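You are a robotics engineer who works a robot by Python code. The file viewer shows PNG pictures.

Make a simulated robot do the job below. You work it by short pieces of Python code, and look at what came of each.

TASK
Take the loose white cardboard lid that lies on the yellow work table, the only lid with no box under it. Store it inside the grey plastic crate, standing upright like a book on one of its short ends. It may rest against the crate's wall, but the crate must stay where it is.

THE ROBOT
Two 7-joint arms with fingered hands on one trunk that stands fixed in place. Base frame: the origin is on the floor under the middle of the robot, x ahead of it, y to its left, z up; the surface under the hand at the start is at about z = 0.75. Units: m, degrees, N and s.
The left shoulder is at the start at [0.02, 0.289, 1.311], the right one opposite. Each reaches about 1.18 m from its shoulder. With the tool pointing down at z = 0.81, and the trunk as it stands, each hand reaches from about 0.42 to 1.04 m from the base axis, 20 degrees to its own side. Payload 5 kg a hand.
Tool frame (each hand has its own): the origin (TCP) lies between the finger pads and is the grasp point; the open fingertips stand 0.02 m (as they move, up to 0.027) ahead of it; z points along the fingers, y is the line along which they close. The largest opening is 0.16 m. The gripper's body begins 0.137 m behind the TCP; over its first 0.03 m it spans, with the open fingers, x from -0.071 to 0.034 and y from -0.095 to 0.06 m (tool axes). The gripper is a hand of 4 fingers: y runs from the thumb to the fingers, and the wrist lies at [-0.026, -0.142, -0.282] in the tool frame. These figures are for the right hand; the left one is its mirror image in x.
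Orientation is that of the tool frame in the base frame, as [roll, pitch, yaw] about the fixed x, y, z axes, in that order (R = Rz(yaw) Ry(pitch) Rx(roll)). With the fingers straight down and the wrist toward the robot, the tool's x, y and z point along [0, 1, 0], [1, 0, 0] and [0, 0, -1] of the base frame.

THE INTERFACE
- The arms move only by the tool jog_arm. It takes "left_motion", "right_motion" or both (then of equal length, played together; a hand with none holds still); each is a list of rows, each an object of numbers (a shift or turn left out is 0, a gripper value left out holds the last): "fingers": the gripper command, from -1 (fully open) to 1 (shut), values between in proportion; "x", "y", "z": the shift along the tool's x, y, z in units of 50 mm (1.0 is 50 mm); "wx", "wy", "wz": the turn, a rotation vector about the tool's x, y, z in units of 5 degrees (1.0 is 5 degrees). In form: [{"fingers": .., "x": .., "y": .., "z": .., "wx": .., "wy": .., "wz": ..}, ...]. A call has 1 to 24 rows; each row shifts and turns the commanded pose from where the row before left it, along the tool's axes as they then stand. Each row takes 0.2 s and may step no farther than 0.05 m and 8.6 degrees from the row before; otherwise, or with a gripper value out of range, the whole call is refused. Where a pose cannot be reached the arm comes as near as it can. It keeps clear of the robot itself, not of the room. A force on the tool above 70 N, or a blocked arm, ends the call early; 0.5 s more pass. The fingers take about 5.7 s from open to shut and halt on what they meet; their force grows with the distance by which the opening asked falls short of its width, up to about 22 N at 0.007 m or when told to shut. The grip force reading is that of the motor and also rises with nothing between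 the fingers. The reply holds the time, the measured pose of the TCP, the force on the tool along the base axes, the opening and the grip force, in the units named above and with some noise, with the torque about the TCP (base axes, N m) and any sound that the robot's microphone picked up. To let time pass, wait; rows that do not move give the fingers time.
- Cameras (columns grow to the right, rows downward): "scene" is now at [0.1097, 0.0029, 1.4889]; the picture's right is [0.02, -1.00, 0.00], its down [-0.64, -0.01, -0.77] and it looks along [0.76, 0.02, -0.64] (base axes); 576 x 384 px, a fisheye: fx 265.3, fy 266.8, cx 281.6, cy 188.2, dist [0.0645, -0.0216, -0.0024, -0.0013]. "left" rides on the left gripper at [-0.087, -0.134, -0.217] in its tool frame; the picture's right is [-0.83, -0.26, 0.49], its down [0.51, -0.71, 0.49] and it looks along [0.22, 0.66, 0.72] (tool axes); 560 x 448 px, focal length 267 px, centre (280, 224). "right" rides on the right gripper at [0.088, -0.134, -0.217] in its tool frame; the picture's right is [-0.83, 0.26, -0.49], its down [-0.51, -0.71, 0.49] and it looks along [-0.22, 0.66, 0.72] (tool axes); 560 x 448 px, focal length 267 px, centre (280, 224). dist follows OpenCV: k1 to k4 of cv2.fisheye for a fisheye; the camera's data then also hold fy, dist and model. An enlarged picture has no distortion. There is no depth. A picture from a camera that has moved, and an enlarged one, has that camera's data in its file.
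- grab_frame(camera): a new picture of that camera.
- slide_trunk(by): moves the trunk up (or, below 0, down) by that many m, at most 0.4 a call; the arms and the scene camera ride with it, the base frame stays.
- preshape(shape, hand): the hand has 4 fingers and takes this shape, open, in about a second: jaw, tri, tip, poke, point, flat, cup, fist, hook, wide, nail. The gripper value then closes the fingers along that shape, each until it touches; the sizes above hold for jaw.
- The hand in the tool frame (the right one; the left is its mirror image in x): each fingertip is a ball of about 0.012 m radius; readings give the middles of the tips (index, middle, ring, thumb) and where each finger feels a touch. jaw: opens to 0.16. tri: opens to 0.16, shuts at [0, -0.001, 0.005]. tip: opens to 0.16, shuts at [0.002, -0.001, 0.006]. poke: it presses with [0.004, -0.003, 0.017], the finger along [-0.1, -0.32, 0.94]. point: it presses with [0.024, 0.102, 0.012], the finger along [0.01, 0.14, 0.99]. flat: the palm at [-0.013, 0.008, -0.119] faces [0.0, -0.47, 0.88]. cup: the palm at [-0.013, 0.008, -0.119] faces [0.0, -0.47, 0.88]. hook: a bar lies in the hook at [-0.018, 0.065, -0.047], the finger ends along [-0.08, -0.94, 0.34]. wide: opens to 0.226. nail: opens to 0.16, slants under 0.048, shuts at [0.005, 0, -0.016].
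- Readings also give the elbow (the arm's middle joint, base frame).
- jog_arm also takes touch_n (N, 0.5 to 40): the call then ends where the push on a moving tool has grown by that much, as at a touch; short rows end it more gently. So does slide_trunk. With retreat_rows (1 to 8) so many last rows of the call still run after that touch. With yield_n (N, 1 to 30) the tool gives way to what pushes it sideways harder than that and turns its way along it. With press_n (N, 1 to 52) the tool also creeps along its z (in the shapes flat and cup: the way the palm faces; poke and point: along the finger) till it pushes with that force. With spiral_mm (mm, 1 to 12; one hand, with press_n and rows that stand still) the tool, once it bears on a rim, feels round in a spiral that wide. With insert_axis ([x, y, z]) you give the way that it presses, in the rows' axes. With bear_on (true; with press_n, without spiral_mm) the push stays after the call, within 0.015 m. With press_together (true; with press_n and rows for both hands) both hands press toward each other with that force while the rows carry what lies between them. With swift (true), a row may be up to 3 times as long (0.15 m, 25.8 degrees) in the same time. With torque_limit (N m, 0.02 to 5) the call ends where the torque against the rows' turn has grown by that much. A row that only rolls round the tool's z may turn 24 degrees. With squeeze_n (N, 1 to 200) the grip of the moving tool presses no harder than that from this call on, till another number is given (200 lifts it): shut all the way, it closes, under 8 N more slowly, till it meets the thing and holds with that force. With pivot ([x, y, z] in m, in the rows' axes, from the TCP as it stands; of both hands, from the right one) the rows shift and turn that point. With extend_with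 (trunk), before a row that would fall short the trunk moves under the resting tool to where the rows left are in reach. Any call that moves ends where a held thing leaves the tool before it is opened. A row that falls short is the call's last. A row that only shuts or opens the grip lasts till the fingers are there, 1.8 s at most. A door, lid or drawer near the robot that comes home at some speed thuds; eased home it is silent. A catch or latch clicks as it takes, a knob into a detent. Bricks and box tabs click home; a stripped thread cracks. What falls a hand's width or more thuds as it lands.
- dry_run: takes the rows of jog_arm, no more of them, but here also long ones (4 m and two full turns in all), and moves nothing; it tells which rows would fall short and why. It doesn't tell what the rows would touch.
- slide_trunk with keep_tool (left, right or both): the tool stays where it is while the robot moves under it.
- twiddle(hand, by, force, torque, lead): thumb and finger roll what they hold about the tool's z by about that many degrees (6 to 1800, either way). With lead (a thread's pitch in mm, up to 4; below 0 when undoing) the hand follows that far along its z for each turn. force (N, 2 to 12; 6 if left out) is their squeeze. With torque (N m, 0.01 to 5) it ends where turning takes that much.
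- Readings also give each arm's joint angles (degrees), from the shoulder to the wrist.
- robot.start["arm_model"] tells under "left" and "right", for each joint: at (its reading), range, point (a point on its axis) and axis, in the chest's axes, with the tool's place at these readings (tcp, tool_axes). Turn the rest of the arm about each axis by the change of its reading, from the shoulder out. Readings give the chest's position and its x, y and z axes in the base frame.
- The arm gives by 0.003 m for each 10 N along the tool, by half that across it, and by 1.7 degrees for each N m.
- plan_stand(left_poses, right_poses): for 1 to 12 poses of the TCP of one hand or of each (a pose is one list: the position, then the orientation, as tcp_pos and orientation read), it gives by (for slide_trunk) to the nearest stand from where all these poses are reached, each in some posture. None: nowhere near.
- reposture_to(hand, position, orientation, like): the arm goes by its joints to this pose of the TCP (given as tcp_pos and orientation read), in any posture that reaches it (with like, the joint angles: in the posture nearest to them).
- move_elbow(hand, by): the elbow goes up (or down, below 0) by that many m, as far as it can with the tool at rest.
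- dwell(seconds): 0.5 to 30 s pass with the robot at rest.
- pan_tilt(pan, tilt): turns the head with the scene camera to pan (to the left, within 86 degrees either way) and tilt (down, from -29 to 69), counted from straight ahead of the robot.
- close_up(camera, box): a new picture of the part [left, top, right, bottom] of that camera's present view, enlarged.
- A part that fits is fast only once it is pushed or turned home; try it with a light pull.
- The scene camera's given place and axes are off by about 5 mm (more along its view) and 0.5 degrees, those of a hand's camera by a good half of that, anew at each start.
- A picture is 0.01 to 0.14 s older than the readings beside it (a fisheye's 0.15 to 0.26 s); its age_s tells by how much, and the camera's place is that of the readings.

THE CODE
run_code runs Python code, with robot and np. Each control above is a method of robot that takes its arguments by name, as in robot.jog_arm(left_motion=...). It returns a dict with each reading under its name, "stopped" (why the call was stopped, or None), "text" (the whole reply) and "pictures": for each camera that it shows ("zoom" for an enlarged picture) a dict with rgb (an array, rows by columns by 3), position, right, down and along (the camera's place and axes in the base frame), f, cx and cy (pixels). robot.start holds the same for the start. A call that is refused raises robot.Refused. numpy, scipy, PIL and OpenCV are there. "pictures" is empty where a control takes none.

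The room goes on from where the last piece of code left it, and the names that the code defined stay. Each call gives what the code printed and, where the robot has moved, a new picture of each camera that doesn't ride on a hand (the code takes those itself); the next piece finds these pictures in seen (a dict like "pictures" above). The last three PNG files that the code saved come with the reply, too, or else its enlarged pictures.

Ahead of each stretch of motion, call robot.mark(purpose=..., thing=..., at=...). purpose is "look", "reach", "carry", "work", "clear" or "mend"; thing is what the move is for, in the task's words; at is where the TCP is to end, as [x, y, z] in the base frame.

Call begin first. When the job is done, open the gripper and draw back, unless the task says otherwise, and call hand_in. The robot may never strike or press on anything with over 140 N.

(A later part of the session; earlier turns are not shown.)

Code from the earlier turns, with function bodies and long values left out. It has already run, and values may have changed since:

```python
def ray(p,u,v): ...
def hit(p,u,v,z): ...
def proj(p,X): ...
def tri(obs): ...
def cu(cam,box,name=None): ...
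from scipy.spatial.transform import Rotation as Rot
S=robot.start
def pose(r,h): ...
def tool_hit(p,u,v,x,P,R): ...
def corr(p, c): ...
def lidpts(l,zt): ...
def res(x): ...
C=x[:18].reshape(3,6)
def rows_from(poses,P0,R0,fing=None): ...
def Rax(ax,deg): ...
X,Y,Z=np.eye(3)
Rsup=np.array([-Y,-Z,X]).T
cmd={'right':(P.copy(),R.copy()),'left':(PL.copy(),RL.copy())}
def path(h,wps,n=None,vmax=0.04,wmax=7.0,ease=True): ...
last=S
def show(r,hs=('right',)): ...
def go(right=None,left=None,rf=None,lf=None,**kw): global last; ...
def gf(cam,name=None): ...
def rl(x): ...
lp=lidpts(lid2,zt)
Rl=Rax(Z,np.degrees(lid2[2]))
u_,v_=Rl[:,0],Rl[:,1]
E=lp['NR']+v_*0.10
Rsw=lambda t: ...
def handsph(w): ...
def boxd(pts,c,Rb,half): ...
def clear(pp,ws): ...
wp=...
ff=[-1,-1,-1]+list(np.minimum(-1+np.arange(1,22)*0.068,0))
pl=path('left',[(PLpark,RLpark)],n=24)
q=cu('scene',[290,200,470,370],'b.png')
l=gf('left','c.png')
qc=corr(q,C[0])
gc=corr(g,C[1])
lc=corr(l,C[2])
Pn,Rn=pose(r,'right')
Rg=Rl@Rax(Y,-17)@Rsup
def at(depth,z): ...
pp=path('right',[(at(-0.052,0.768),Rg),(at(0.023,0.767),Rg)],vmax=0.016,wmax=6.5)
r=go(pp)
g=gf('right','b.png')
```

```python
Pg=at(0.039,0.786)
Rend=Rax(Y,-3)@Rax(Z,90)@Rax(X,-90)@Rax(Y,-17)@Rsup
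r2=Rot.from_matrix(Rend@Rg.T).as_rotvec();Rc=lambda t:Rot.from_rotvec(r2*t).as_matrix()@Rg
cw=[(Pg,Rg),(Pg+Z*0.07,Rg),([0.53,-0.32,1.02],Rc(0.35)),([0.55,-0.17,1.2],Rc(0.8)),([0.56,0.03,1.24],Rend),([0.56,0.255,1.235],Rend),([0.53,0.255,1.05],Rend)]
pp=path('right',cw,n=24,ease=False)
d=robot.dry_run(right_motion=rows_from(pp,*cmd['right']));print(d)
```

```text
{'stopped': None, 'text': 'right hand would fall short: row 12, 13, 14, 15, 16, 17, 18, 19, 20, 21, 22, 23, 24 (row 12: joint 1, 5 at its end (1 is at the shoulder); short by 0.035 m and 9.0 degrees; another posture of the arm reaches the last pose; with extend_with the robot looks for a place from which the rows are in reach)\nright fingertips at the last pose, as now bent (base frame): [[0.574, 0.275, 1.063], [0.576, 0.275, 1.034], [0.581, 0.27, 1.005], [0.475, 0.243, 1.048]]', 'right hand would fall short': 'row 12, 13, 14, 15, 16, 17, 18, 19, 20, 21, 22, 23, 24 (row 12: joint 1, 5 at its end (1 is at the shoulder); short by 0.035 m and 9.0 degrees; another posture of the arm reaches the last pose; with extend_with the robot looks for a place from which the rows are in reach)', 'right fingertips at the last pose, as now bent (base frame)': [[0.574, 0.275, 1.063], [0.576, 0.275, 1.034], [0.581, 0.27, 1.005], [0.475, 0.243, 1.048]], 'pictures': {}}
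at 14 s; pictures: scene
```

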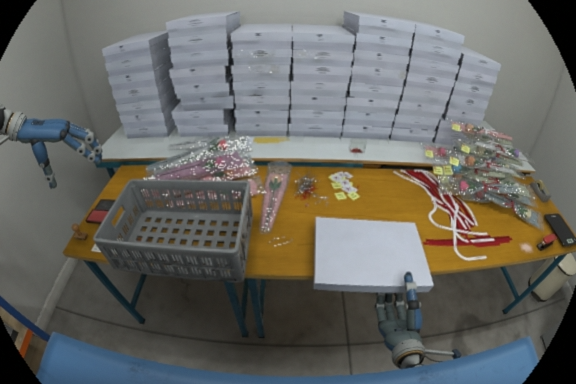

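```python
AM=S['arm_model']['right']
at0=np.array(AM['at']);rng=np.array(AM['range']);pt=np.array(AM['point']);ax=np.array(AM['axis']);ax/=np.linalg.norm(ax,axis=1)[:,None]
cp=np.array(last['chest position']);cA=np.array(last['chest axes']).T
def rod(a,t):
    K=np.array([[0,-a[2],a[1]],[a[2],0,-a[0]],[-a[1],a[0],0]]);return np.eye(3)+np.sin(t)*K+(1-np.cos(t))*K@K
def fk(qd):
    Rm=np.eye(3);t=np.zeros(3);pts=[];axs=[]
    for i in range(7):
        pts.append(cp+cA@(Rm@pt[i]+t));axs.append(cA@Rm@ax[i])
        Ri=rod(ax[i],np.radians(qd[i]-at0[i]));t=t+Rm@(pt[i]-Ri@pt[i]);Rm=Rm@Ri
    return cp+cA@(Rm@np.array(AM['tcp'])+t),cA@Rm@np.array(AM['tool_axes']).T,np.array(pts),np.array(axs)
qn=np.array(last['right_joint angles']);f=fk(qn);print(f[0],last['right_tcp_pos'],f[2][3],last['right_elbow'],np.degrees(Rot.from_matrix(f[1]@Rg.T).as_rotvec()))
def ik(q0,p,Q,it=60):
    q=q0.copy()
    for _ in range(it):
        a,B,pts,axs=fk(q);e=np.r_[p-a,0.3*Rot.from_matrix(Q@B.T).as_rotvec()]
        if np.linalg.norm(e)<2e-4:break
        J=np.r_[np.cross(axs,a-pts).T,0.3*axs.T]
        dq=np.degrees(J.T@np.linalg.solve(J@J.T+1e-4*np.eye(6),e));dq*=min(1,15/np.abs(dq).max())
        q=np.clip(q+dq,rng[:,0],rng[:,1])
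    return q,np.linalg.norm(e)
qq=qn
for p,Q in pp:
    qq,e=ik(qq,p,Q);print(p,qq.round(0),round(e,3),fk(qq)[2][3])
rs=np.random.default_rng(0)
for nm,(p,Q) in (('grasp',cw[0]),('over',cw[-2]),('end',cw[-1])):
    so=[]
    for _ in range(70):
        qq,e=ik(rs.uniform(rng[:,0],rng[:,1]),p,Q)
        if e<1e-3 and all(np.abs(qq-s).max()>25 for s in so): so.append(qq)
    print(nm)
    for s in sorted(so,key=lambda s:s[0]): print(s.round(0),fk(s)[2][3])
```

```text
[ 0.4973 -0.3613  0.7725] [0.5046, -0.3589, 0.7675] [-0.0931 -0.5713  0.9814] [-0.0886, -0.5718, 0.9795] [ 0.042  -0.3423 -0.0099]
[ 0.5222 -0.3601  0.8141] [160. 136. -33. 121. -53.  48.  88.] 0.0 [-0.0747 -0.5828  0.986 ]
[ 0.5223 -0.36    0.8656] [159. 133. -32. 127. -49.  51.  85.] 0.0 [-0.0699 -0.6041  1.0053]
[ 0.523  -0.3563  0.9055] [157. 129. -31. 128. -56.  47.  86.] 0.0 [-0.0688 -0.6267  1.0301]
[ 0.5246 -0.3484  0.941 ] [157. 125. -30. 129. -63.  44.  88.] 0.0 [-0.0642 -0.645   1.0523]
[ 0.5267 -0.3378  0.9739] [156. 122. -28. 128. -71.  41.  90.] 0.0 [-0.0563 -0.6607  1.0729]
[ 0.529  -0.3255  1.0058] [157. 118. -27. 128. -79.  38.  94.] 0.0 [-0.045  -0.6752  1.0938]
[ 0.5314 -0.3122  1.0387] [158. 114. -25. 128. -87.  35.  98.] 0.0 [-0.03   -0.6892  1.1168]
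[ 0.5344 -0.2945  1.0735] [161. 111. -25. 128. -94.  33. 101.] 0.0 [-0.0122 -0.7008  1.1389]
[ 0.5379 -0.2725  1.1084] [ 165.  108.  -25.  128. -101.   29.  105.] 0.0 [ 0.0068 -0.7086  1.1567]
[ 0.5416 -0.2465  1.1413] [ 170.  108.  -23.  127. -112.   23.  112.] 0.0 [ 0.0205 -0.7092  1.1583]
[ 0.5453 -0.2171  1.1701] [ 170.  115.  -16.  126. -149.   14.  143.] 0.022 [ 0.0147 -0.6908  1.1149]
[ 0.5487 -0.1848  1.1927] [ 170.  113.  -21.  126. -164.   14.  158.] 0.128 [ 0.0155 -0.696   1.1259]
[ 0.5518 -0.1476  1.2085] [ 170.  110.  -29.  129. -164.   12.  159.] 0.236 [ 0.0162 -0.7029  1.1418]
[ 0.5552 -0.0979  1.2228] [ 170.  107.  -39.  136. -164.    5.  160.] 0.358 [ 0.0153 -0.7083  1.1559]
[ 0.5583 -0.0411  1.234 ] [170. 147.  -8. 129. -91. -49.  62.] 0.271 [-0.0156 -0.5279  0.9341]
[0.5599 0.0159 1.2397] [170. 147. -13. 131. -97. -55.  65.] 0.347 [-0.0163 -0.5257  0.9327]
[0.56   0.0747 1.2398] [ 170.  147.  -18.  134. -104.  -58.   70.] 0.404 [-0.0174 -0.5231  0.9313]
[0.56   0.1447 1.2392] [ 170.  147.  -24.  137. -113.  -62.   77.] 0.469 [-0.0189 -0.5203  0.9297]
[0.56   0.209  1.2379] [ 170.  147.  -29.  139. -121.  -67.   83.] 0.537 [-0.0205 -0.5181  0.9284]
[0.56   0.2494 1.2361] [ 170.  147.  -31.  141. -124.  -71.   86.] 0.584 [-0.0215 -0.5168  0.9278]
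[0.5591 0.255  1.2282] [ 170.  147.  -32.  140. -125.  -70.   84.] 0.58 [-0.0217 -0.5165  0.9276]
[0.5527 0.255  1.1886] [ 170.  147.  -33.  135. -125.  -61.   76.] 0.534 [-0.0222 -0.5159  0.9273]
[0.5423 0.255  1.1248] [ 170.  147.  -36.  128. -122.  -51.   65.] 0.478 [-0.023  -0.5151  0.9269]
[0.53  0.255 1.05 ] [ 170.  147.  -38.  121. -116.  -42.   52.] 0.433 [-0.0239 -0.5142  0.9265]
grasp
[ -0.  54. 118. 116. -54.  62. 105.] [ 0.0317 -0.6325  1.0253]
[  3.  55. 114. 116. 127. -64. -73.] [ 0.0467 -0.6367  1.0318]
[ 38.  56.  72. 116. -46.  80. 121.] [ 0.1762 -0.6406  1.0866]
[ 40.  56.  69. 116. 134. -81. -58.] [ 0.1855 -0.6386  1.0904]
[ 71.  34.  25. 116. -27. 100. 148.] [ 0.3616 -0.5283  1.1595]
[  76.   21.   13.  116.  164. -106.  -18.] [ 0.4135 -0.4437  1.1773]
[  76.  -13.  -12.  116. -164. -106.   20.] [ 0.4311 -0.1939  1.173 ]
[  77.   -2.   -4.  116.    6.  108. -172.] [ 0.4443 -0.275   1.1824]
[154. 147. -23. 116. -55.  37.  83.] [-0.1241 -0.5205  0.9544]
[154. 147. -24. 116. 124. -38. -97.] [-0.1225 -0.5226  0.9551]
[170. 130. -49. 116. -55.  56. 100.] [-0.0151 -0.6134  1.0047]
[170. 130. -49. 116. 125. -56. -80.] [-0.0151 -0.6133  1.0047]
over
[ 46.  17. 128. 109.  57.  28. -97.] [ 0.3428 -0.3895  1.023 ]
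[  58.   24.  112.  109. -138.  -17.  109.] [ 0.3826 -0.4377  1.1032]
[ 65.  26. 105. 109.  25.  13. -49.] [ 0.3975 -0.4509  1.1438]
[  67.   26.  102.  109. -164.  -12.  142.] [ 0.4028 -0.4545  1.1604]
[ 72.  27.  96. 109.  -5.  11. -14.] [ 0.4119 -0.4592  1.1923]
[  83.   27.   84.  109.  141.  -15. -152.] [ 0.4263 -0.4589  1.2596]
[ 106.   19.   57.  109.  122.  -34. -114.] [ 0.4352 -0.4084  1.4118]
[116.  11.  44. 109. -58.  46.  77.] [ 0.4232 -0.348   1.4877]
[135. -23.  14. 109. 136. -79. -74.] [ 0.3279 -0.1047  1.576 ]
[135. -23.  14. 109. -44.  79. 106.] [ 0.3279 -0.1047  1.576 ]
end
[  26.   15.  130.  102.   75.   22. -135.] [ 0.2311 -0.3763  0.9289]
[  37.   21.  115.  102. -109.   -9.   59.] [ 0.2865 -0.4217  0.9808]
[ 43.  24. 108. 102.  46.   3. -91.] [ 0.3131 -0.4364  1.0114]
[  44.   24.  107.  102. -143.   -3.   99.] [ 0.316  -0.4377  1.015 ]
[ 46.  24. 105. 102.  -1.   2. -42.] [ 0.3238 -0.4409  1.0249]
[ 46.  24. 104. 102. 164.  -2. 154.] [ 0.3265 -0.4419  1.0283]
[  49.   25.  101.  102.  130.   -4. -171.] [ 0.3356 -0.445   1.0404]
[ 49.  25. 100. 102. -56.   4.  16.] [ 0.3388 -0.4459  1.0448]
[  60.   26.   87.  102.  105.  -14. -137.] [ 0.3782 -0.4497  1.1044]
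[ 90.  14.  49. 102. -69.  46.  63.] [ 0.4555 -0.3694  1.2913]
[  96.    8.   41.  102.  115.  -53. -112.] [ 0.461  -0.3309  1.3306]
[111. -23.  11. 102. 135. -85. -90.] [ 0.4091 -0.1066  1.4263]
[111. -23.  11. 102. -45.  85.  90.] [ 0.409  -0.1066  1.4264]
at 14 s; pictures: none, as the robot has not moved
```

```python
cands={
'A':[(Pg+Z*0.07,Rg),([0.54,-0.38,1.04],Rc(0.3)),([0.57,-0.36,1.2],Rc(0.65)),([0.58,-0.18,1.25],Rc(0.9)),([0.57,0.03,1.24],Rend)],
'B':[(Pg+Z*0.07,Rg),([0.53,-0.37,1.06],Rc(0.35)),([0.58,-0.31,1.22],Rc(0.6)),([0.60,-0.14,1.25],Rc(0.8)),([0.58,0.06,1.24],Rend)],
'C':[(Pg+Z*0.07,Rg),([0.52,-0.36,1.04],Rc(0.45)),([0.54,-0.30,1.2],Rc(0.8)),([0.57,-0.14,1.24],Rc(0.95)),([0.57,0.06,1.24],Rend)]}
for k,c in cands.items():
    cw=[(Pg,Rg)]+c+[([0.56,0.255,1.235],Rend),([0.53,0.255,1.05],Rend)]
    pp=path('right',cw,n=24,ease=False)
    print(k,robot.dry_run(right_motion=rows_from(pp,*cmd['right']))['text'])
    qq=qn
    for i,(p,Q) in enumerate(path('right',cw,n=96,ease=False)):
        qq,e=ik(qq,p,Q)
        if i%6==5: print(p,qq.round(0),round(e,3),fk(qq)[2][3])
```

```text
A every row is in reach
right fingertips at the last pose, as now bent (base frame): [[0.575, 0.275, 1.063], [0.577, 0.275, 1.034], [0.581, 0.27, 1.005], [0.475, 0.243, 1.048]]
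[ 0.5222 -0.3601  0.8468] [160. 134. -33. 125. -49.  51.  85.] 0.0 [-0.0695 -0.5963  0.9973]
[ 0.5257 -0.3659  0.9261] [157. 125. -30. 130. -56.  47.  87.] 0.0 [-0.0631 -0.6434  1.0498]
[ 0.5345 -0.3771  0.9998] [153. 115. -23. 131. -67.  42.  94.] 0.0 [-0.046  -0.6887  1.1201]
[ 0.5437 -0.3796  1.0653] [149. 104. -17. 129. -80.  40. 106.] 0.0 [-0.0154 -0.7197  1.1949]
[ 0.5551 -0.3752  1.128 ] [147.  90. -12. 126. -92.  45. 117.] 0.0 [ 0.038  -0.7349  1.2859]
[ 0.566  -0.3662  1.1805] [ 149.   80.  -12.  121. -102.   50.  125.] 0.0 [ 0.082  -0.7288  1.3584]
[ 0.5731 -0.3404  1.2156] [ 145.   74.   -4.  116. -112.   52.  129.] 0.0 [ 0.1132 -0.7177  1.3932]
[ 0.5785 -0.2489  1.2427] [ 136.   65.   10.  116. -112.   51.  123.] 0.0 [ 0.1751 -0.6898  1.4295]
[ 0.5797 -0.1551  1.2497] [ 130.   55.   20.  116. -109.   48.  115.] 0.0 [ 0.2374 -0.649   1.4575]
[ 0.5759 -0.07    1.2454] [ 125.   48.   28.  117. -101.   45.  106.] 0.0 [ 0.2864 -0.6109  1.4636]
[0.5707 0.0157 1.2405] [121.  40.  35. 117. -93.  42.  97.] 0.0 [ 0.3337 -0.5615  1.4688]
[0.5672 0.1163 1.2385] [116.  30.  42. 115. -78.  40.  84.] 0.0 [ 0.383  -0.4942  1.4638]
[0.5639 0.2194 1.2372] [113.  19.  48. 111. -63.  41.  75.] 0.0 [ 0.4208 -0.407   1.4611]
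[0.5586 0.255  1.2322] [112.  14.  49. 109. -59.  42.  73.] 0.0 [ 0.4302 -0.3739  1.4579]
[0.5469 0.255  1.1654] [106.  13.  46. 108. -61.  46.  69.] 0.0 [ 0.4459 -0.3615  1.4121]
[0.53  0.255 1.05 ] [ 95.  10.  43. 102. -66.  52.  67.] 0.0 [ 0.4605 -0.3386  1.3236]
B every row is in reach
right fingertips at the last pose, as now bent (base frame): [[0.574, 0.275, 1.063], [0.577, 0.275, 1.034], [0.581, 0.27, 1.005], [0.475, 0.243, 1.048]]
[ 0.5222 -0.3601  0.8415] [160. 134. -33. 125. -50.  50.  86.] 0.0 [-0.0702 -0.5944  0.9956]
[ 0.5228 -0.3618  0.9125] [157. 127. -31. 129. -55.  48.  86.] 0.0 [-0.0662 -0.6342  1.0387]
[ 0.525  -0.3663  0.9762] [154. 118. -26. 130. -66.  43.  92.] 0.0 [-0.0558 -0.6743  1.0955]
[ 0.5287 -0.3698  1.0403] [150. 108. -20. 130. -78.  41. 102.] 0.0 [-0.0306 -0.7097  1.1666]
[ 0.5415 -0.3618  1.1174] [147.  94. -14. 130. -86.  44. 110.] 0.0 [ 0.0226 -0.7335  1.2622]
[ 0.5696 -0.3305  1.1974] [150.  86.  -7. 128. -91.  40. 115.] 0.0 [ 0.0564 -0.7343  1.3157]
[ 0.5863 -0.2834  1.2305] [134.  75.  11. 125. -95.  44. 117.] 0.0 [ 0.1235 -0.7188  1.372 ]
[ 0.5972 -0.1999  1.2463] [127.  63.  20. 123. -92.  48. 110.] 0.0 [ 0.2037 -0.6816  1.4141]
[ 0.5994 -0.1155  1.2497] [123.  53.  26. 120. -90.  48. 104.] 0.0 [ 0.2672 -0.6358  1.4398]
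[ 0.592  -0.0361  1.2456] [121.  44.  31. 118. -88.  46.  98.] 0.0 [ 0.3153 -0.5871  1.458 ]
[0.5818 0.0436 1.2407] [120.  35.  35. 115. -87.  44.  94.] 0.0 [ 0.3542 -0.5304  1.4767]
[0.5739 0.137  1.2385] [117.  26.  41. 114. -75.  42.  85.] 0.0 [ 0.3932 -0.464   1.4762]
[0.566  0.2307 1.2369] [115.  16.  46. 110. -62.  43.  77.] 0.0 [ 0.4221 -0.3856  1.4727]
[0.5564 0.255  1.2283] [114.  13.  46. 110. -58.  44.  74.] 0.0 [ 0.4288 -0.3625  1.4678]
[0.5442 0.255  1.1596] [107.  11.  44. 108. -60.  49.  71.] 0.0 [ 0.4459 -0.3491  1.42  ]
[0.53  0.255 1.05 ] [ 96.   8.  40. 102. -65.  54.  68.] 0.0 [ 0.4612 -0.327   1.3341]
C every row is in reach
right fingertips at the last pose, as now bent (base frame): [[0.575, 0.275, 1.063], [0.577, 0.275, 1.034], [0.581, 0.27, 1.006], [0.475, 0.243, 1.048]]
[ 0.5222 -0.3601  0.8506] [160. 134. -33. 126. -49.  51.  85.] 0.0 [-0.069  -0.5976  0.9985]
[ 0.5219 -0.3601  0.9116] [157. 127. -30. 128. -60.  46.  88.] 0.0 [-0.0683 -0.6358  1.0413]
[ 0.521  -0.3601  0.96  ] [154. 120. -27. 126. -75.  41.  97.] 0.0 [-0.0597 -0.669   1.0876]
[ 0.5202 -0.3601  1.0054] [153. 111. -25. 124. -92.  40. 109.] 0.0 [-0.0354 -0.6995  1.1412]
[ 0.5204 -0.359   1.0577] [ 155.  101.  -24.  121. -106.   43.  118.] 0.0 [ 0.0003 -0.7237  1.2072]
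[ 0.5257 -0.3446  1.1221] [ 158.   93.  -21.  120. -116.   44.  125.] 0.0 [ 0.0329 -0.734   1.2706]
[ 0.5349 -0.3171  1.1803] [ 165.   92.  -16.  118. -135.   39.  137.] 0.0 [ 0.041  -0.7345  1.2813]
[ 0.5478 -0.2716  1.2149] [ 170.  102.  -15.  116. -164.   32.  164.] 0.1 [ 0.0307 -0.7238  1.2077]
[ 0.5672 -0.1776  1.2374] [ 170.  104.  -30.  124. -164.   21.  171.] 0.319 [ 0.0232 -0.7176  1.1838]
[ 0.57   -0.0879  1.24  ] [ 170.   97.  -49.  144. -164.    4.  172.] 0.526 [ 0.0237 -0.7288  1.2307]
[0.57   0.0009 1.24  ] [170. 147. -11. 130. -94. -55.  63.] 0.347 [-0.0161 -0.5263  0.9332]
[0.5697 0.0932 1.2399] [ 170.  147.  -19.  134. -106.  -59.   72.] 0.431 [-0.0177 -0.5224  0.9309]
[0.5657 0.2057 1.2382] [ 170.  147.  -28.  139. -120.  -67.   82.] 0.539 [-0.0203 -0.5182  0.9285]
[0.5591 0.255  1.2336] [ 170.  147.  -32.  141. -125.  -71.   85.] 0.587 [-0.0216 -0.5166  0.9277]
[0.5473 0.255  1.1694] [ 170.  147.  -34.  133. -124.  -58.   73.] 0.513 [-0.0225 -0.5156  0.9272]
[0.53  0.255 1.05 ] [ 170.  147.  -38.  121. -116.  -42.   52.] 0.433 [-0.0239 -0.5142  0.9265]
at 14 s; pictures: scene
```

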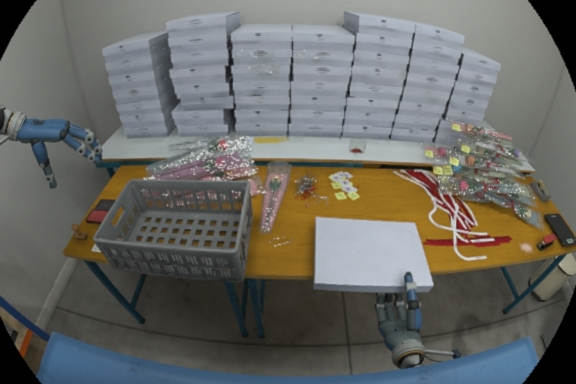

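```python
pp=path('right',[(Pg,Rg)],n=14,ease=False)
ff=list(np.linspace(0,1,15)[1:])
r=go(pp+[pp[-1]]*2,rf=ff+[1,1])
lz=cu('left',[380,10,520,130],'a.png');g=gf('right','b.png');sz=cu('scene',[300,200,460,345],'c.png')
```

```text
t 18.0 stopped None
{'tcp_pos': [0.5205, -0.3606, 0.7881], 'orientation': [-73.1, -0.1, -94.3], 'wrist_force': [-0.6, 0.7, -0.9], 'mean force': [0.26, -0.16, -0.4], 'ft_torque': [-0.07, 0.0, 0.0], 'width': 0.0005, 'gripper_force': 21.9, 'shape': 'jaw', 'fingertips': [[0.0105, 0.0097, 0.0059], [-0.0187, 0.0103, 0.0071], [-0.0483, 0.0075, -0.0005], [-0.0002, -0.0143, 0.0046]], 'touch': [[0.0117, 0.0014, 0.0091], [-0.0194, 0.0014, 0.0098], [-0.0486, -0.0018, 0.0033], [0.0005, -0.0023, 0.0005]], 'joint angles': [158.6, 137.2, -33.7, 117.7, -57.2, 46.7, 92.4], 'elbow': [-0.0768, -0.5806, 0.9823]}
 err [-0.0017 -0.0005  0.0021] [-0.0921  0.1073  0.1017]
{"right joints allow a turn about the tool's z of": [30.0, -40.0], 'trunk travel left (down, up)': [-0.313, 0.377], 'chest position': [0.0055, 0.0022, 1.3103], 'head pan, tilt': [1.3, 39.6]}
at 18 s; pictures: scene, a.png, b.png, c.png
```

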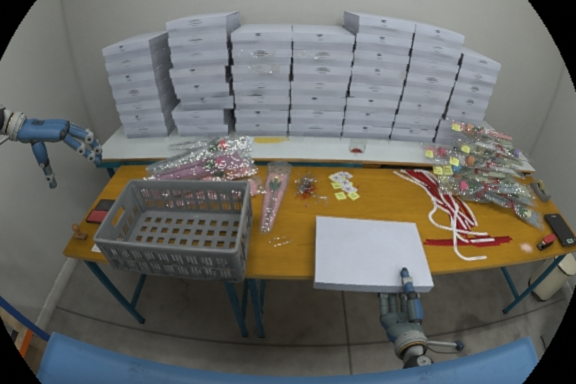

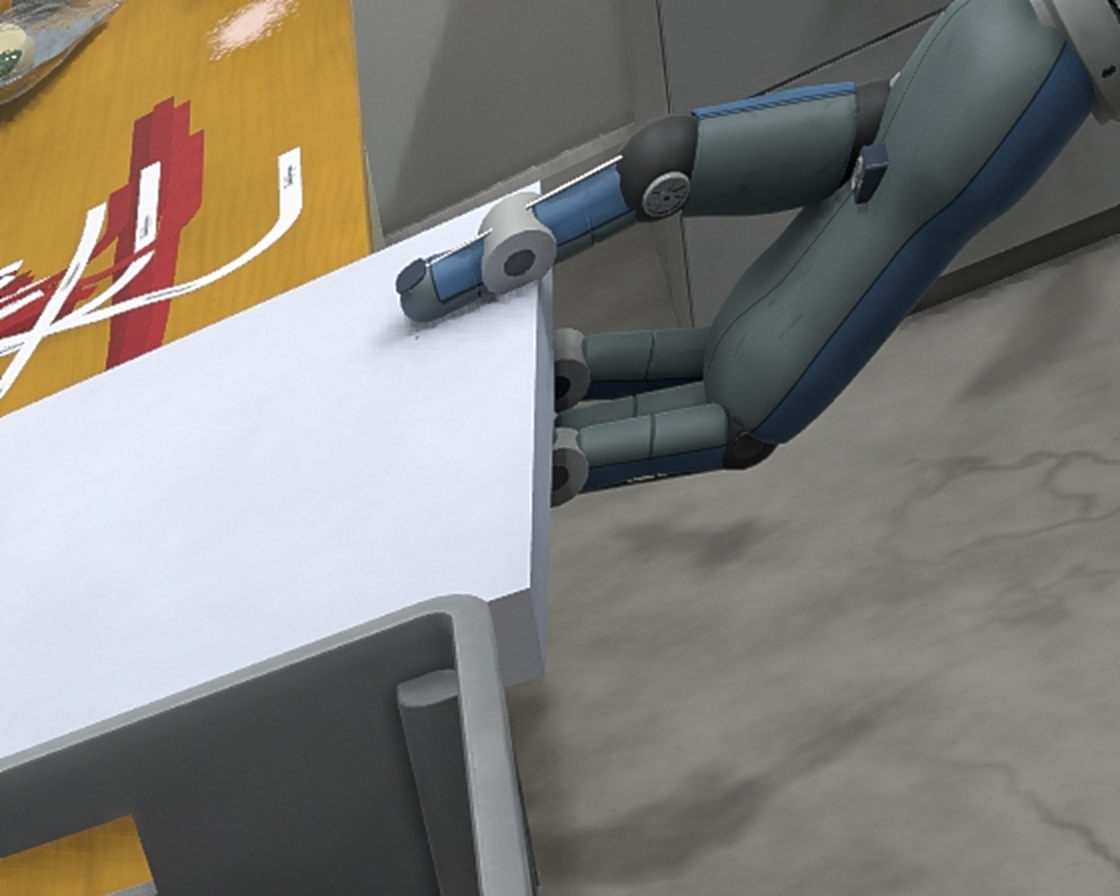

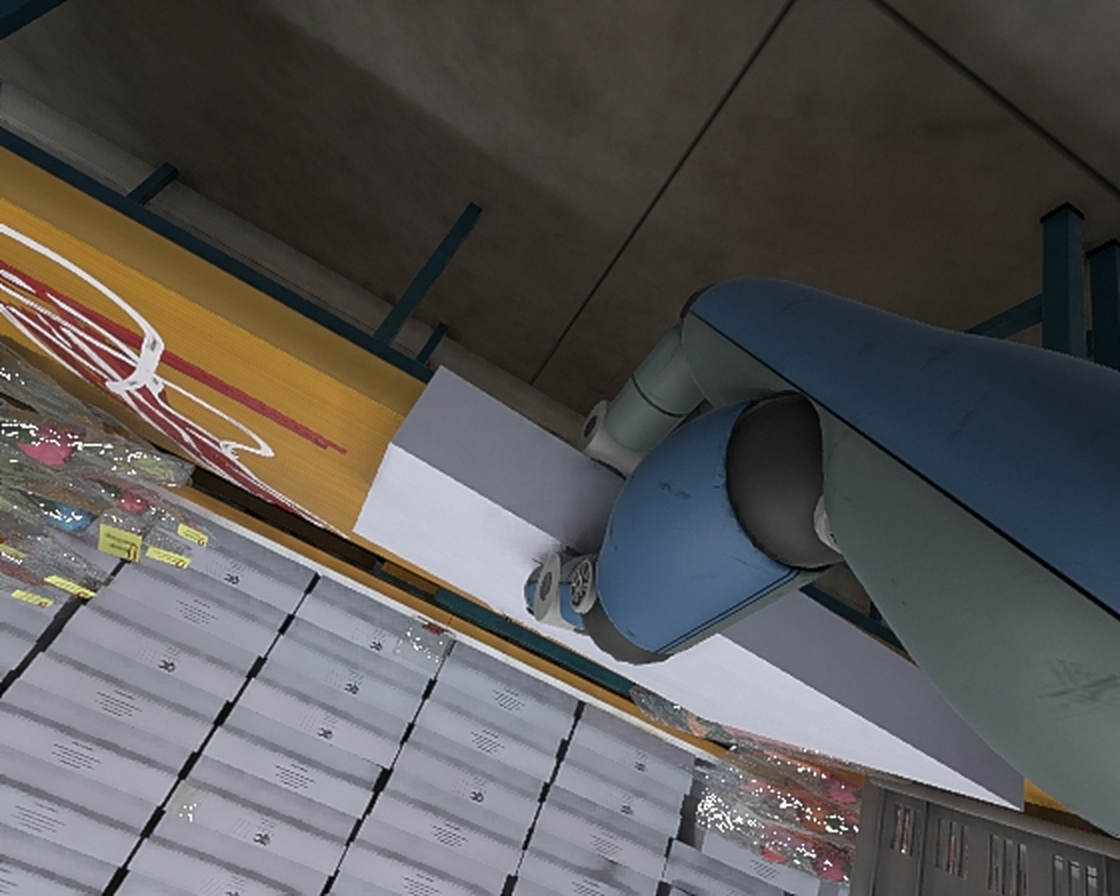

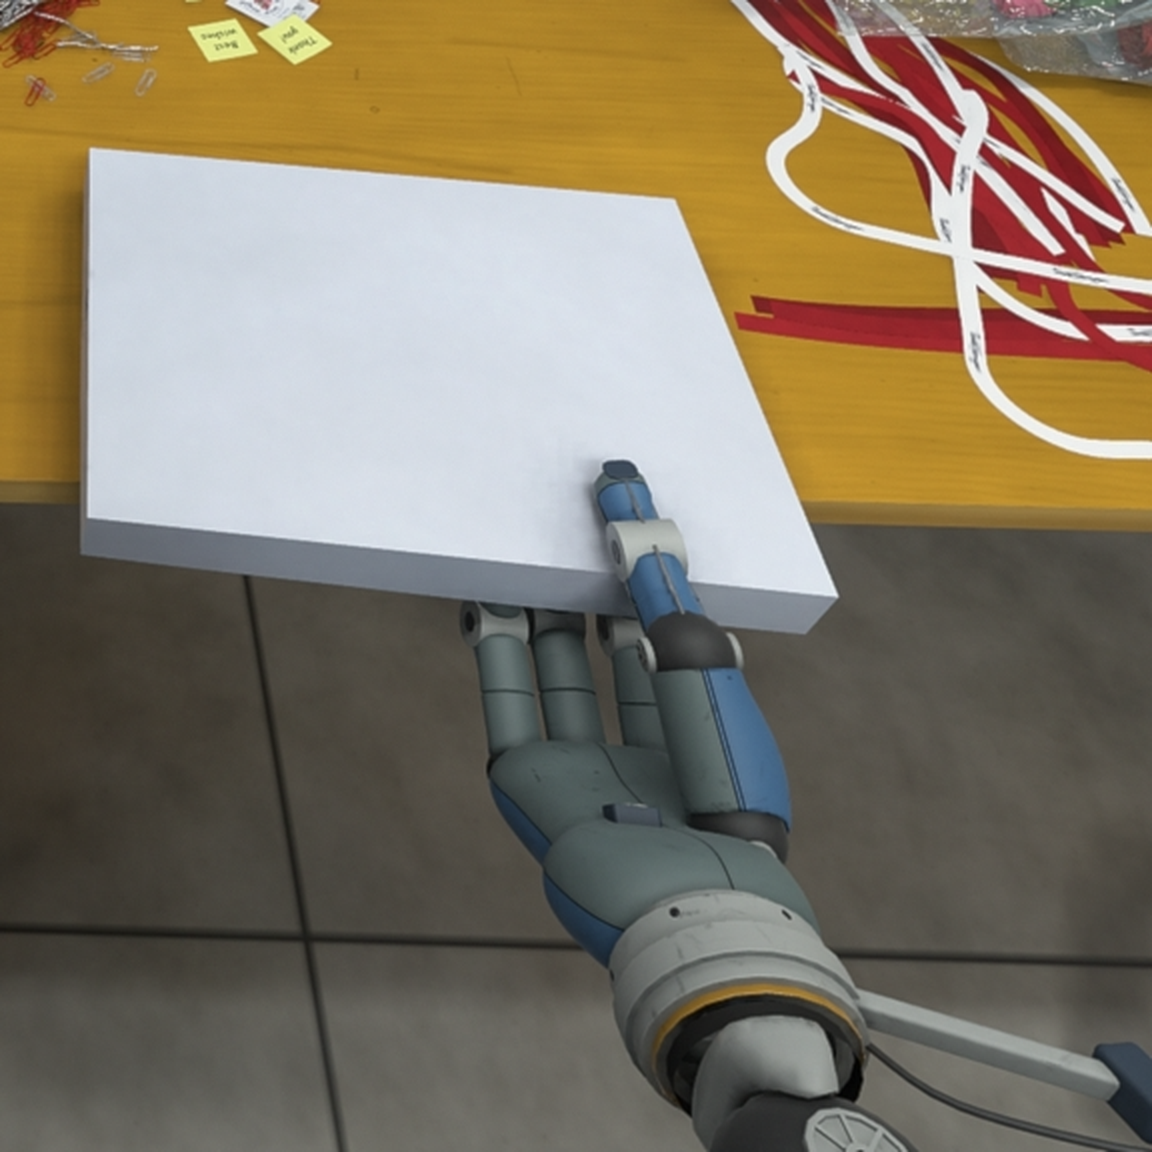

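```python
robot.mark(purpose='carry',thing='white cardboard lid',at=[0.515,0.255,1.04])
r=go(path('right',[(Pg+Z*0.075,Rg)],vmax=0.02))
lz=cu('left',[330,0,520,150],'a.png');g=gf('right','b.png');sz=cu('scene',[295,180,470,345],'c.png')
```

```text
t 19.8 stopped None
{'tcp_pos': [0.5211, -0.3604, 0.8618], 'orientation': [-73.5, -0.1, -94.3], 'wrist_force': [-0.2, -0.2, -0.8], 'ft_torque': [-0.03, 0.05, -0.05], 'width': 0.0002, 'gripper_force': 21.9, 'shape': 'jaw', 'fingertips': [[0.0105, 0.0097, 0.0059], [-0.0204, 0.0103, 0.0061], [-0.049, 0.0068, 0.0006], [-0.0002, -0.0143, 0.0046]], 'touch': [[0.0105, 0.0011, 0.0096], [-0.0194, 0.0001, 0.009], [-0.0482, -0.0021, 0.003], [-0.0005, -0.0031, 0.0016]], 'joint angles': [158.1, 132.5, -31.8, 128.8, -47.6, 52.2, 84.2], 'elbow': [-0.0719, -0.6036, 1.0061]}
 err [-0.0011 -0.0003  0.0008] [-0.0618  0.5061  0.1014]
{"right joints allow a turn about the tool's z of": [40.0, -50.0], 'trunk travel left (down, up)': [-0.313, 0.377], 'chest position': [0.0056, 0.002, 1.3103], 'head pan, tilt': [1.3, 39.6]}
at 20 s; pictures: scene, a.png, b.png, c.png
```

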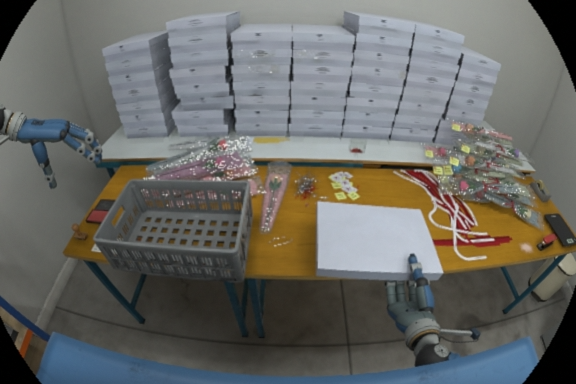

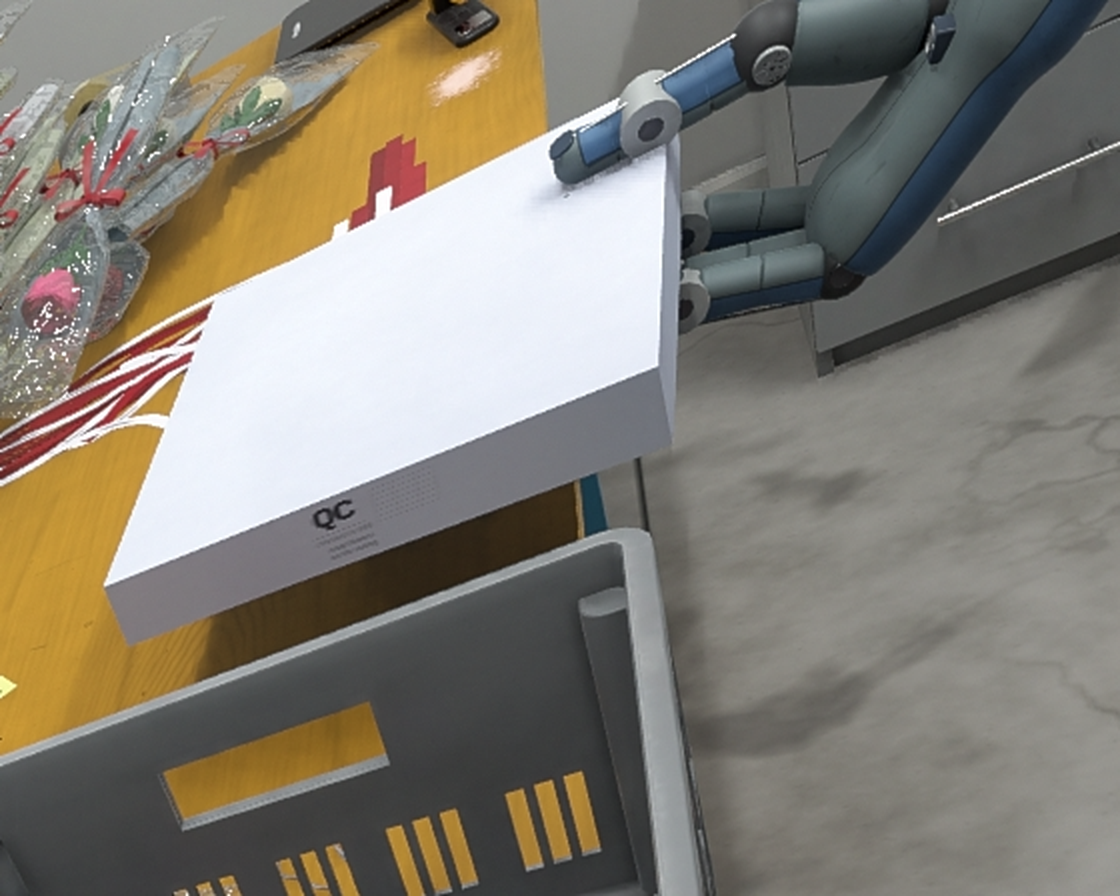

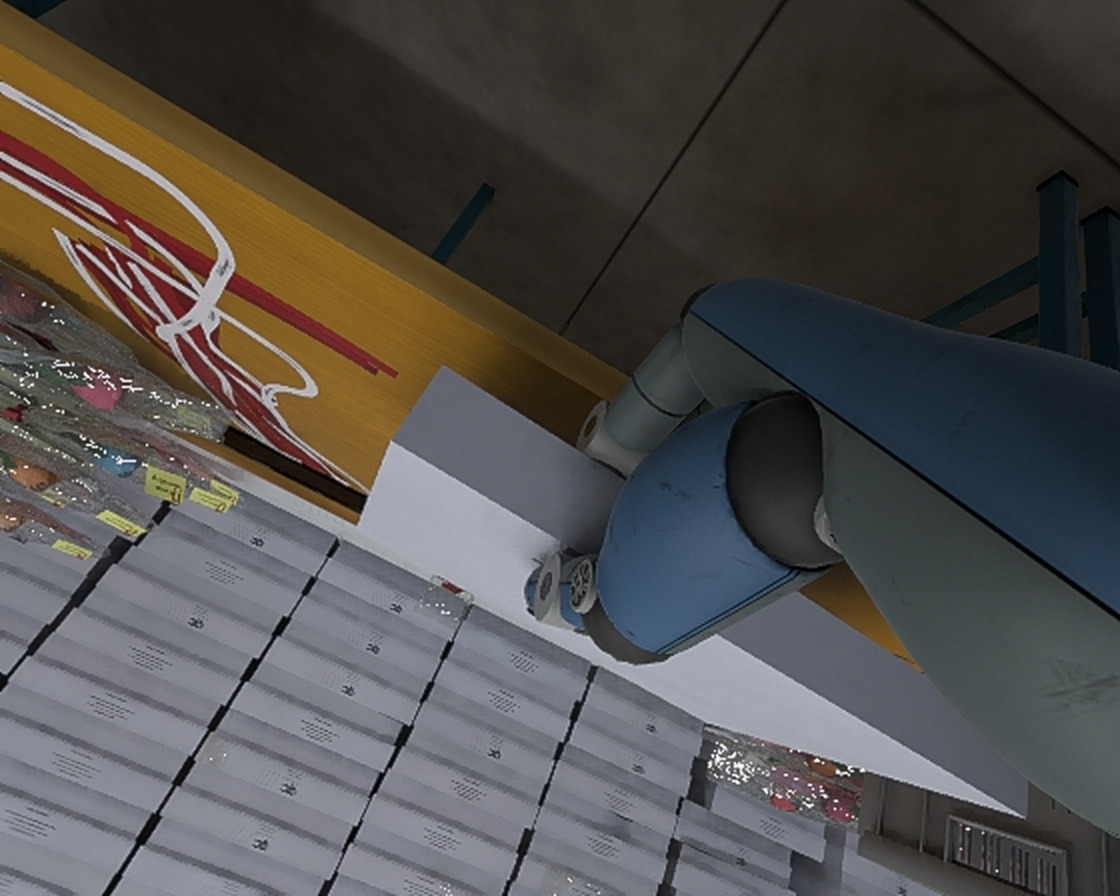

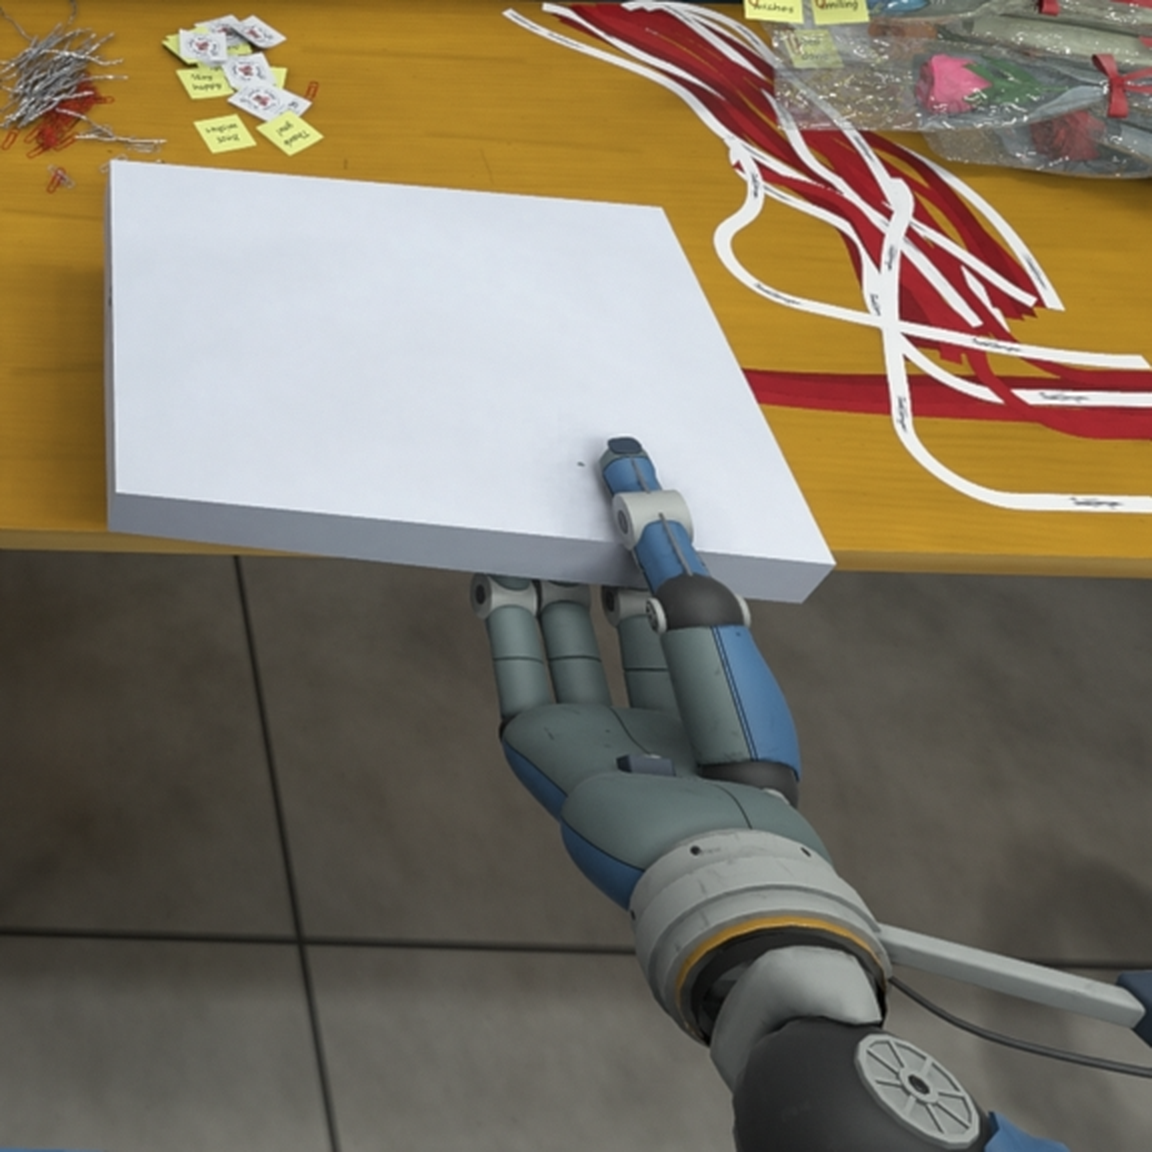

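```python
LC={k:Rg.T@(v-Pg) for k,v in lp.items()}
LCa=np.array(list(LC.values()))
cw=[([0.54,-0.38,1.04],Rc(0.3)),([0.57,-0.36,1.2],Rc(0.62)),([0.585,-0.22,1.25],Rc(0.85)),([0.58,-0.08,1.25],Rend)]
pp=path('right',cw,n=24,vmax=0.035,wmax=6)
qq=np.array(last['right_joint angles'])
for p,Q in pp:
    qq,e=ik(qq,p,Q);c=p+LCa@Q.T;print(p,qq.round(0),round(e,3),c.min(0),c.max(0))
d=robot.dry_run(right_motion=rows_from(pp,*cmd['right']))['text'];print(d)
if d.startswith('every row'):
    r=go(pp)
    l=gf('left','a.png');g=gf('right','b.png');sz=cu('scene',[150,30,400,280],'c.png')
```

```text
[ 0.523  -0.3622  0.8715] [159. 132. -32. 128. -48.  51.  84.] 0.0 [ 0.4783 -0.4758  0.8284] [ 0.7704 -0.0814  0.8796]
[ 0.5246 -0.3663  0.8939] [158. 129. -31. 129. -51.  49.  85.] 0.0 [ 0.4841 -0.4709  0.8368] [ 0.7619 -0.0873  0.9166]
[ 0.5271 -0.3709  0.9231] [157. 126. -29. 130. -55.  47.  87.] 0.0 [ 0.4777 -0.4765  0.847 ] [ 0.7648 -0.0818  0.9647]
[ 0.5297 -0.3746  0.9516] [155. 122. -27. 130. -59.  45.  89.] 0.0 [ 0.4674 -0.4833  0.8564] [ 0.7715 -0.0738  1.0114]
[ 0.5327 -0.3774  0.9794] [154. 118. -24. 130. -63.  43.  92.] 0.0 [ 0.4588 -0.4884  0.865 ] [ 0.7766 -0.0663  1.0562]
[ 0.5358 -0.3792  1.0065] [152. 114. -21. 130. -68.  41.  95.] 0.0 [ 0.4521 -0.4918  0.8731] [ 0.7799 -0.0593  1.0992]
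[ 0.539  -0.38    1.0327] [150. 110. -19. 130. -73.  40.  99.] 0.0 [ 0.4473 -0.4933  0.8807] [ 0.7814 -0.053   1.1399]
[ 0.5426 -0.3798  1.0587] [149. 106. -16. 129. -79.  39. 104.] 0.0 [ 0.4447 -0.493   0.8887] [ 0.7812 -0.0473  1.1789]
[ 0.5469 -0.3786  1.0854] [147. 101. -13. 129. -84.  40. 109.] 0.0 [ 0.4447 -0.4909  0.8982] [ 0.7798 -0.0424  1.217 ]
[ 0.5515 -0.3766  1.1121] [145.  95. -10. 128. -88.  42. 113.] 0.0 [ 0.447  -0.4872  0.9086] [ 0.777  -0.0384  1.2532]
[ 0.5564 -0.3738  1.1377] [143.  86.  -9. 126. -90.  48. 117.] 0.0 [ 0.4516 -0.4818  0.919 ] [ 0.7725 -0.0354  1.2866]
[ 0.5612 -0.3701  1.1614] [145.  79. -11. 125. -93.  52. 120.] 0.0 [ 0.4581 -0.4749  0.9288] [ 0.7663 -0.0333  1.316 ]
[ 0.5657 -0.3657  1.182 ] [147.  76. -12. 123. -97.  54. 123.] 0.0 [ 0.4663 -0.4664  0.9369] [ 0.7583 -0.0323  1.3404]
[ 0.5697 -0.3605  1.1987] [ 147.   73.  -11.  120. -101.   54.  125.] 0.0 [ 0.4759 -0.4565  0.9427] [ 0.7483 -0.0323  1.3588]
[ 0.5735 -0.3483  1.2129] [ 146.   71.   -8.  118. -105.   55.  127.] 0.0 [ 0.4873 -0.4389  0.9477] [ 0.7369 -0.0268  1.3726]
[ 0.5776 -0.323   1.2268] [ 143.   69.   -3.  117. -107.   54.  126.] 0.0 [ 0.5007 -0.4076  0.954 ] [ 0.7246 -0.01    1.3841]
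[ 0.5813 -0.2897  1.2387] [ 140.   66.    2.  117. -108.   53.  124.] 0.0 [ 0.5154 -0.3679  0.9603] [0.7109 0.0133 1.3915]
[ 0.584  -0.2535  1.2469] [ 137.   63.    7.  116. -108.   53.  122.] 0.0 [ 0.5307 -0.3248  0.9648] [0.6954 0.0381 1.3933]
[ 0.585  -0.2196  1.25  ] [ 135.   59.   11.  115. -109.   53.  120.] 0.0 [ 0.5457 -0.2836  0.966 ] [0.6777 0.0593 1.3881]
[ 0.5848 -0.1876  1.25  ] [ 133.   56.   14.  115. -108.   52.  117.] 0.0 [ 0.5574 -0.2457  0.966 ] [0.6627 0.0806 1.3803]
[ 0.5842 -0.1542  1.25  ] [ 131.   52.   17.  114. -108.   51.  115.] 0.0 [ 0.5693 -0.2063  0.9671] [0.6471 0.1027 1.3715]
[ 0.5828 -0.1195  1.25  ] [ 130.   49.   20.  114. -108.   50.  113.] 0.0 [ 0.5791 -0.1654  0.9692] [0.6326 0.1255 1.3618]
[ 0.581  -0.0927  1.25  ] [ 129.   46.   22.  114. -107.   49.  111.] 0.0 [ 0.5756 -0.1339  0.9704] [0.6317 0.143  1.3551]
[ 0.58 -0.08  1.25] [ 129.   45.   23.  113. -107.   49.  110.] 0.0 [ 0.5737 -0.119   0.9712] [0.6312 0.1513 1.3518]
every row is in reach
right fingertips at the last pose, as now bent (base frame): [[0.584, -0.072, 1.262], [0.586, -0.072, 1.232], [0.587, -0.079, 1.203], [0.563, -0.081, 1.251]]
t 25.2 stopped None
{'tcp_pos': [0.579, -0.0809, 1.2527], 'orientation': [105.5, -86.9, -178.5], 'wrist_force': [0.0, 0.0, -0.6], 'ft_torque': [-0.09, 0.0, 0.07], 'width': 0.001, 'gripper_force': 22.2, 'shape': 'jaw', 'fingertips': [[0.0106, 0.0104, 0.0062], [-0.018, 0.0099, 0.006], [-0.0476, 0.0073, 0.0001], [-0.0004, -0.0123, 0.0033]], 'touch': [[0.0123, 0.0013, 0.0076], [-0.0179, 0.0009, 0.009], [-0.0482, -0.002, 0.0031], [0.0005, -0.0025, 0.001]], 'joint angles': [131.9, 44.2, 19.9, 115.9, -105.2, 50.0, 108.5], 'elbow': [0.2868, -0.589, 1.5055]}
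 err [-0.001  -0.0009  0.0027] [ 0.0811 -0.0989  0.0021]
{"right joints allow a turn about the tool's z of": [50.0, -330.0], 'trunk travel left (down, up)': [-0.313, 0.377], 'chest position': [0.0082, 0.0029, 1.3093], 'head pan, tilt': [1.3, 39.6]}
at 25 s; pictures: scene, a.png, b.png, c.png
```

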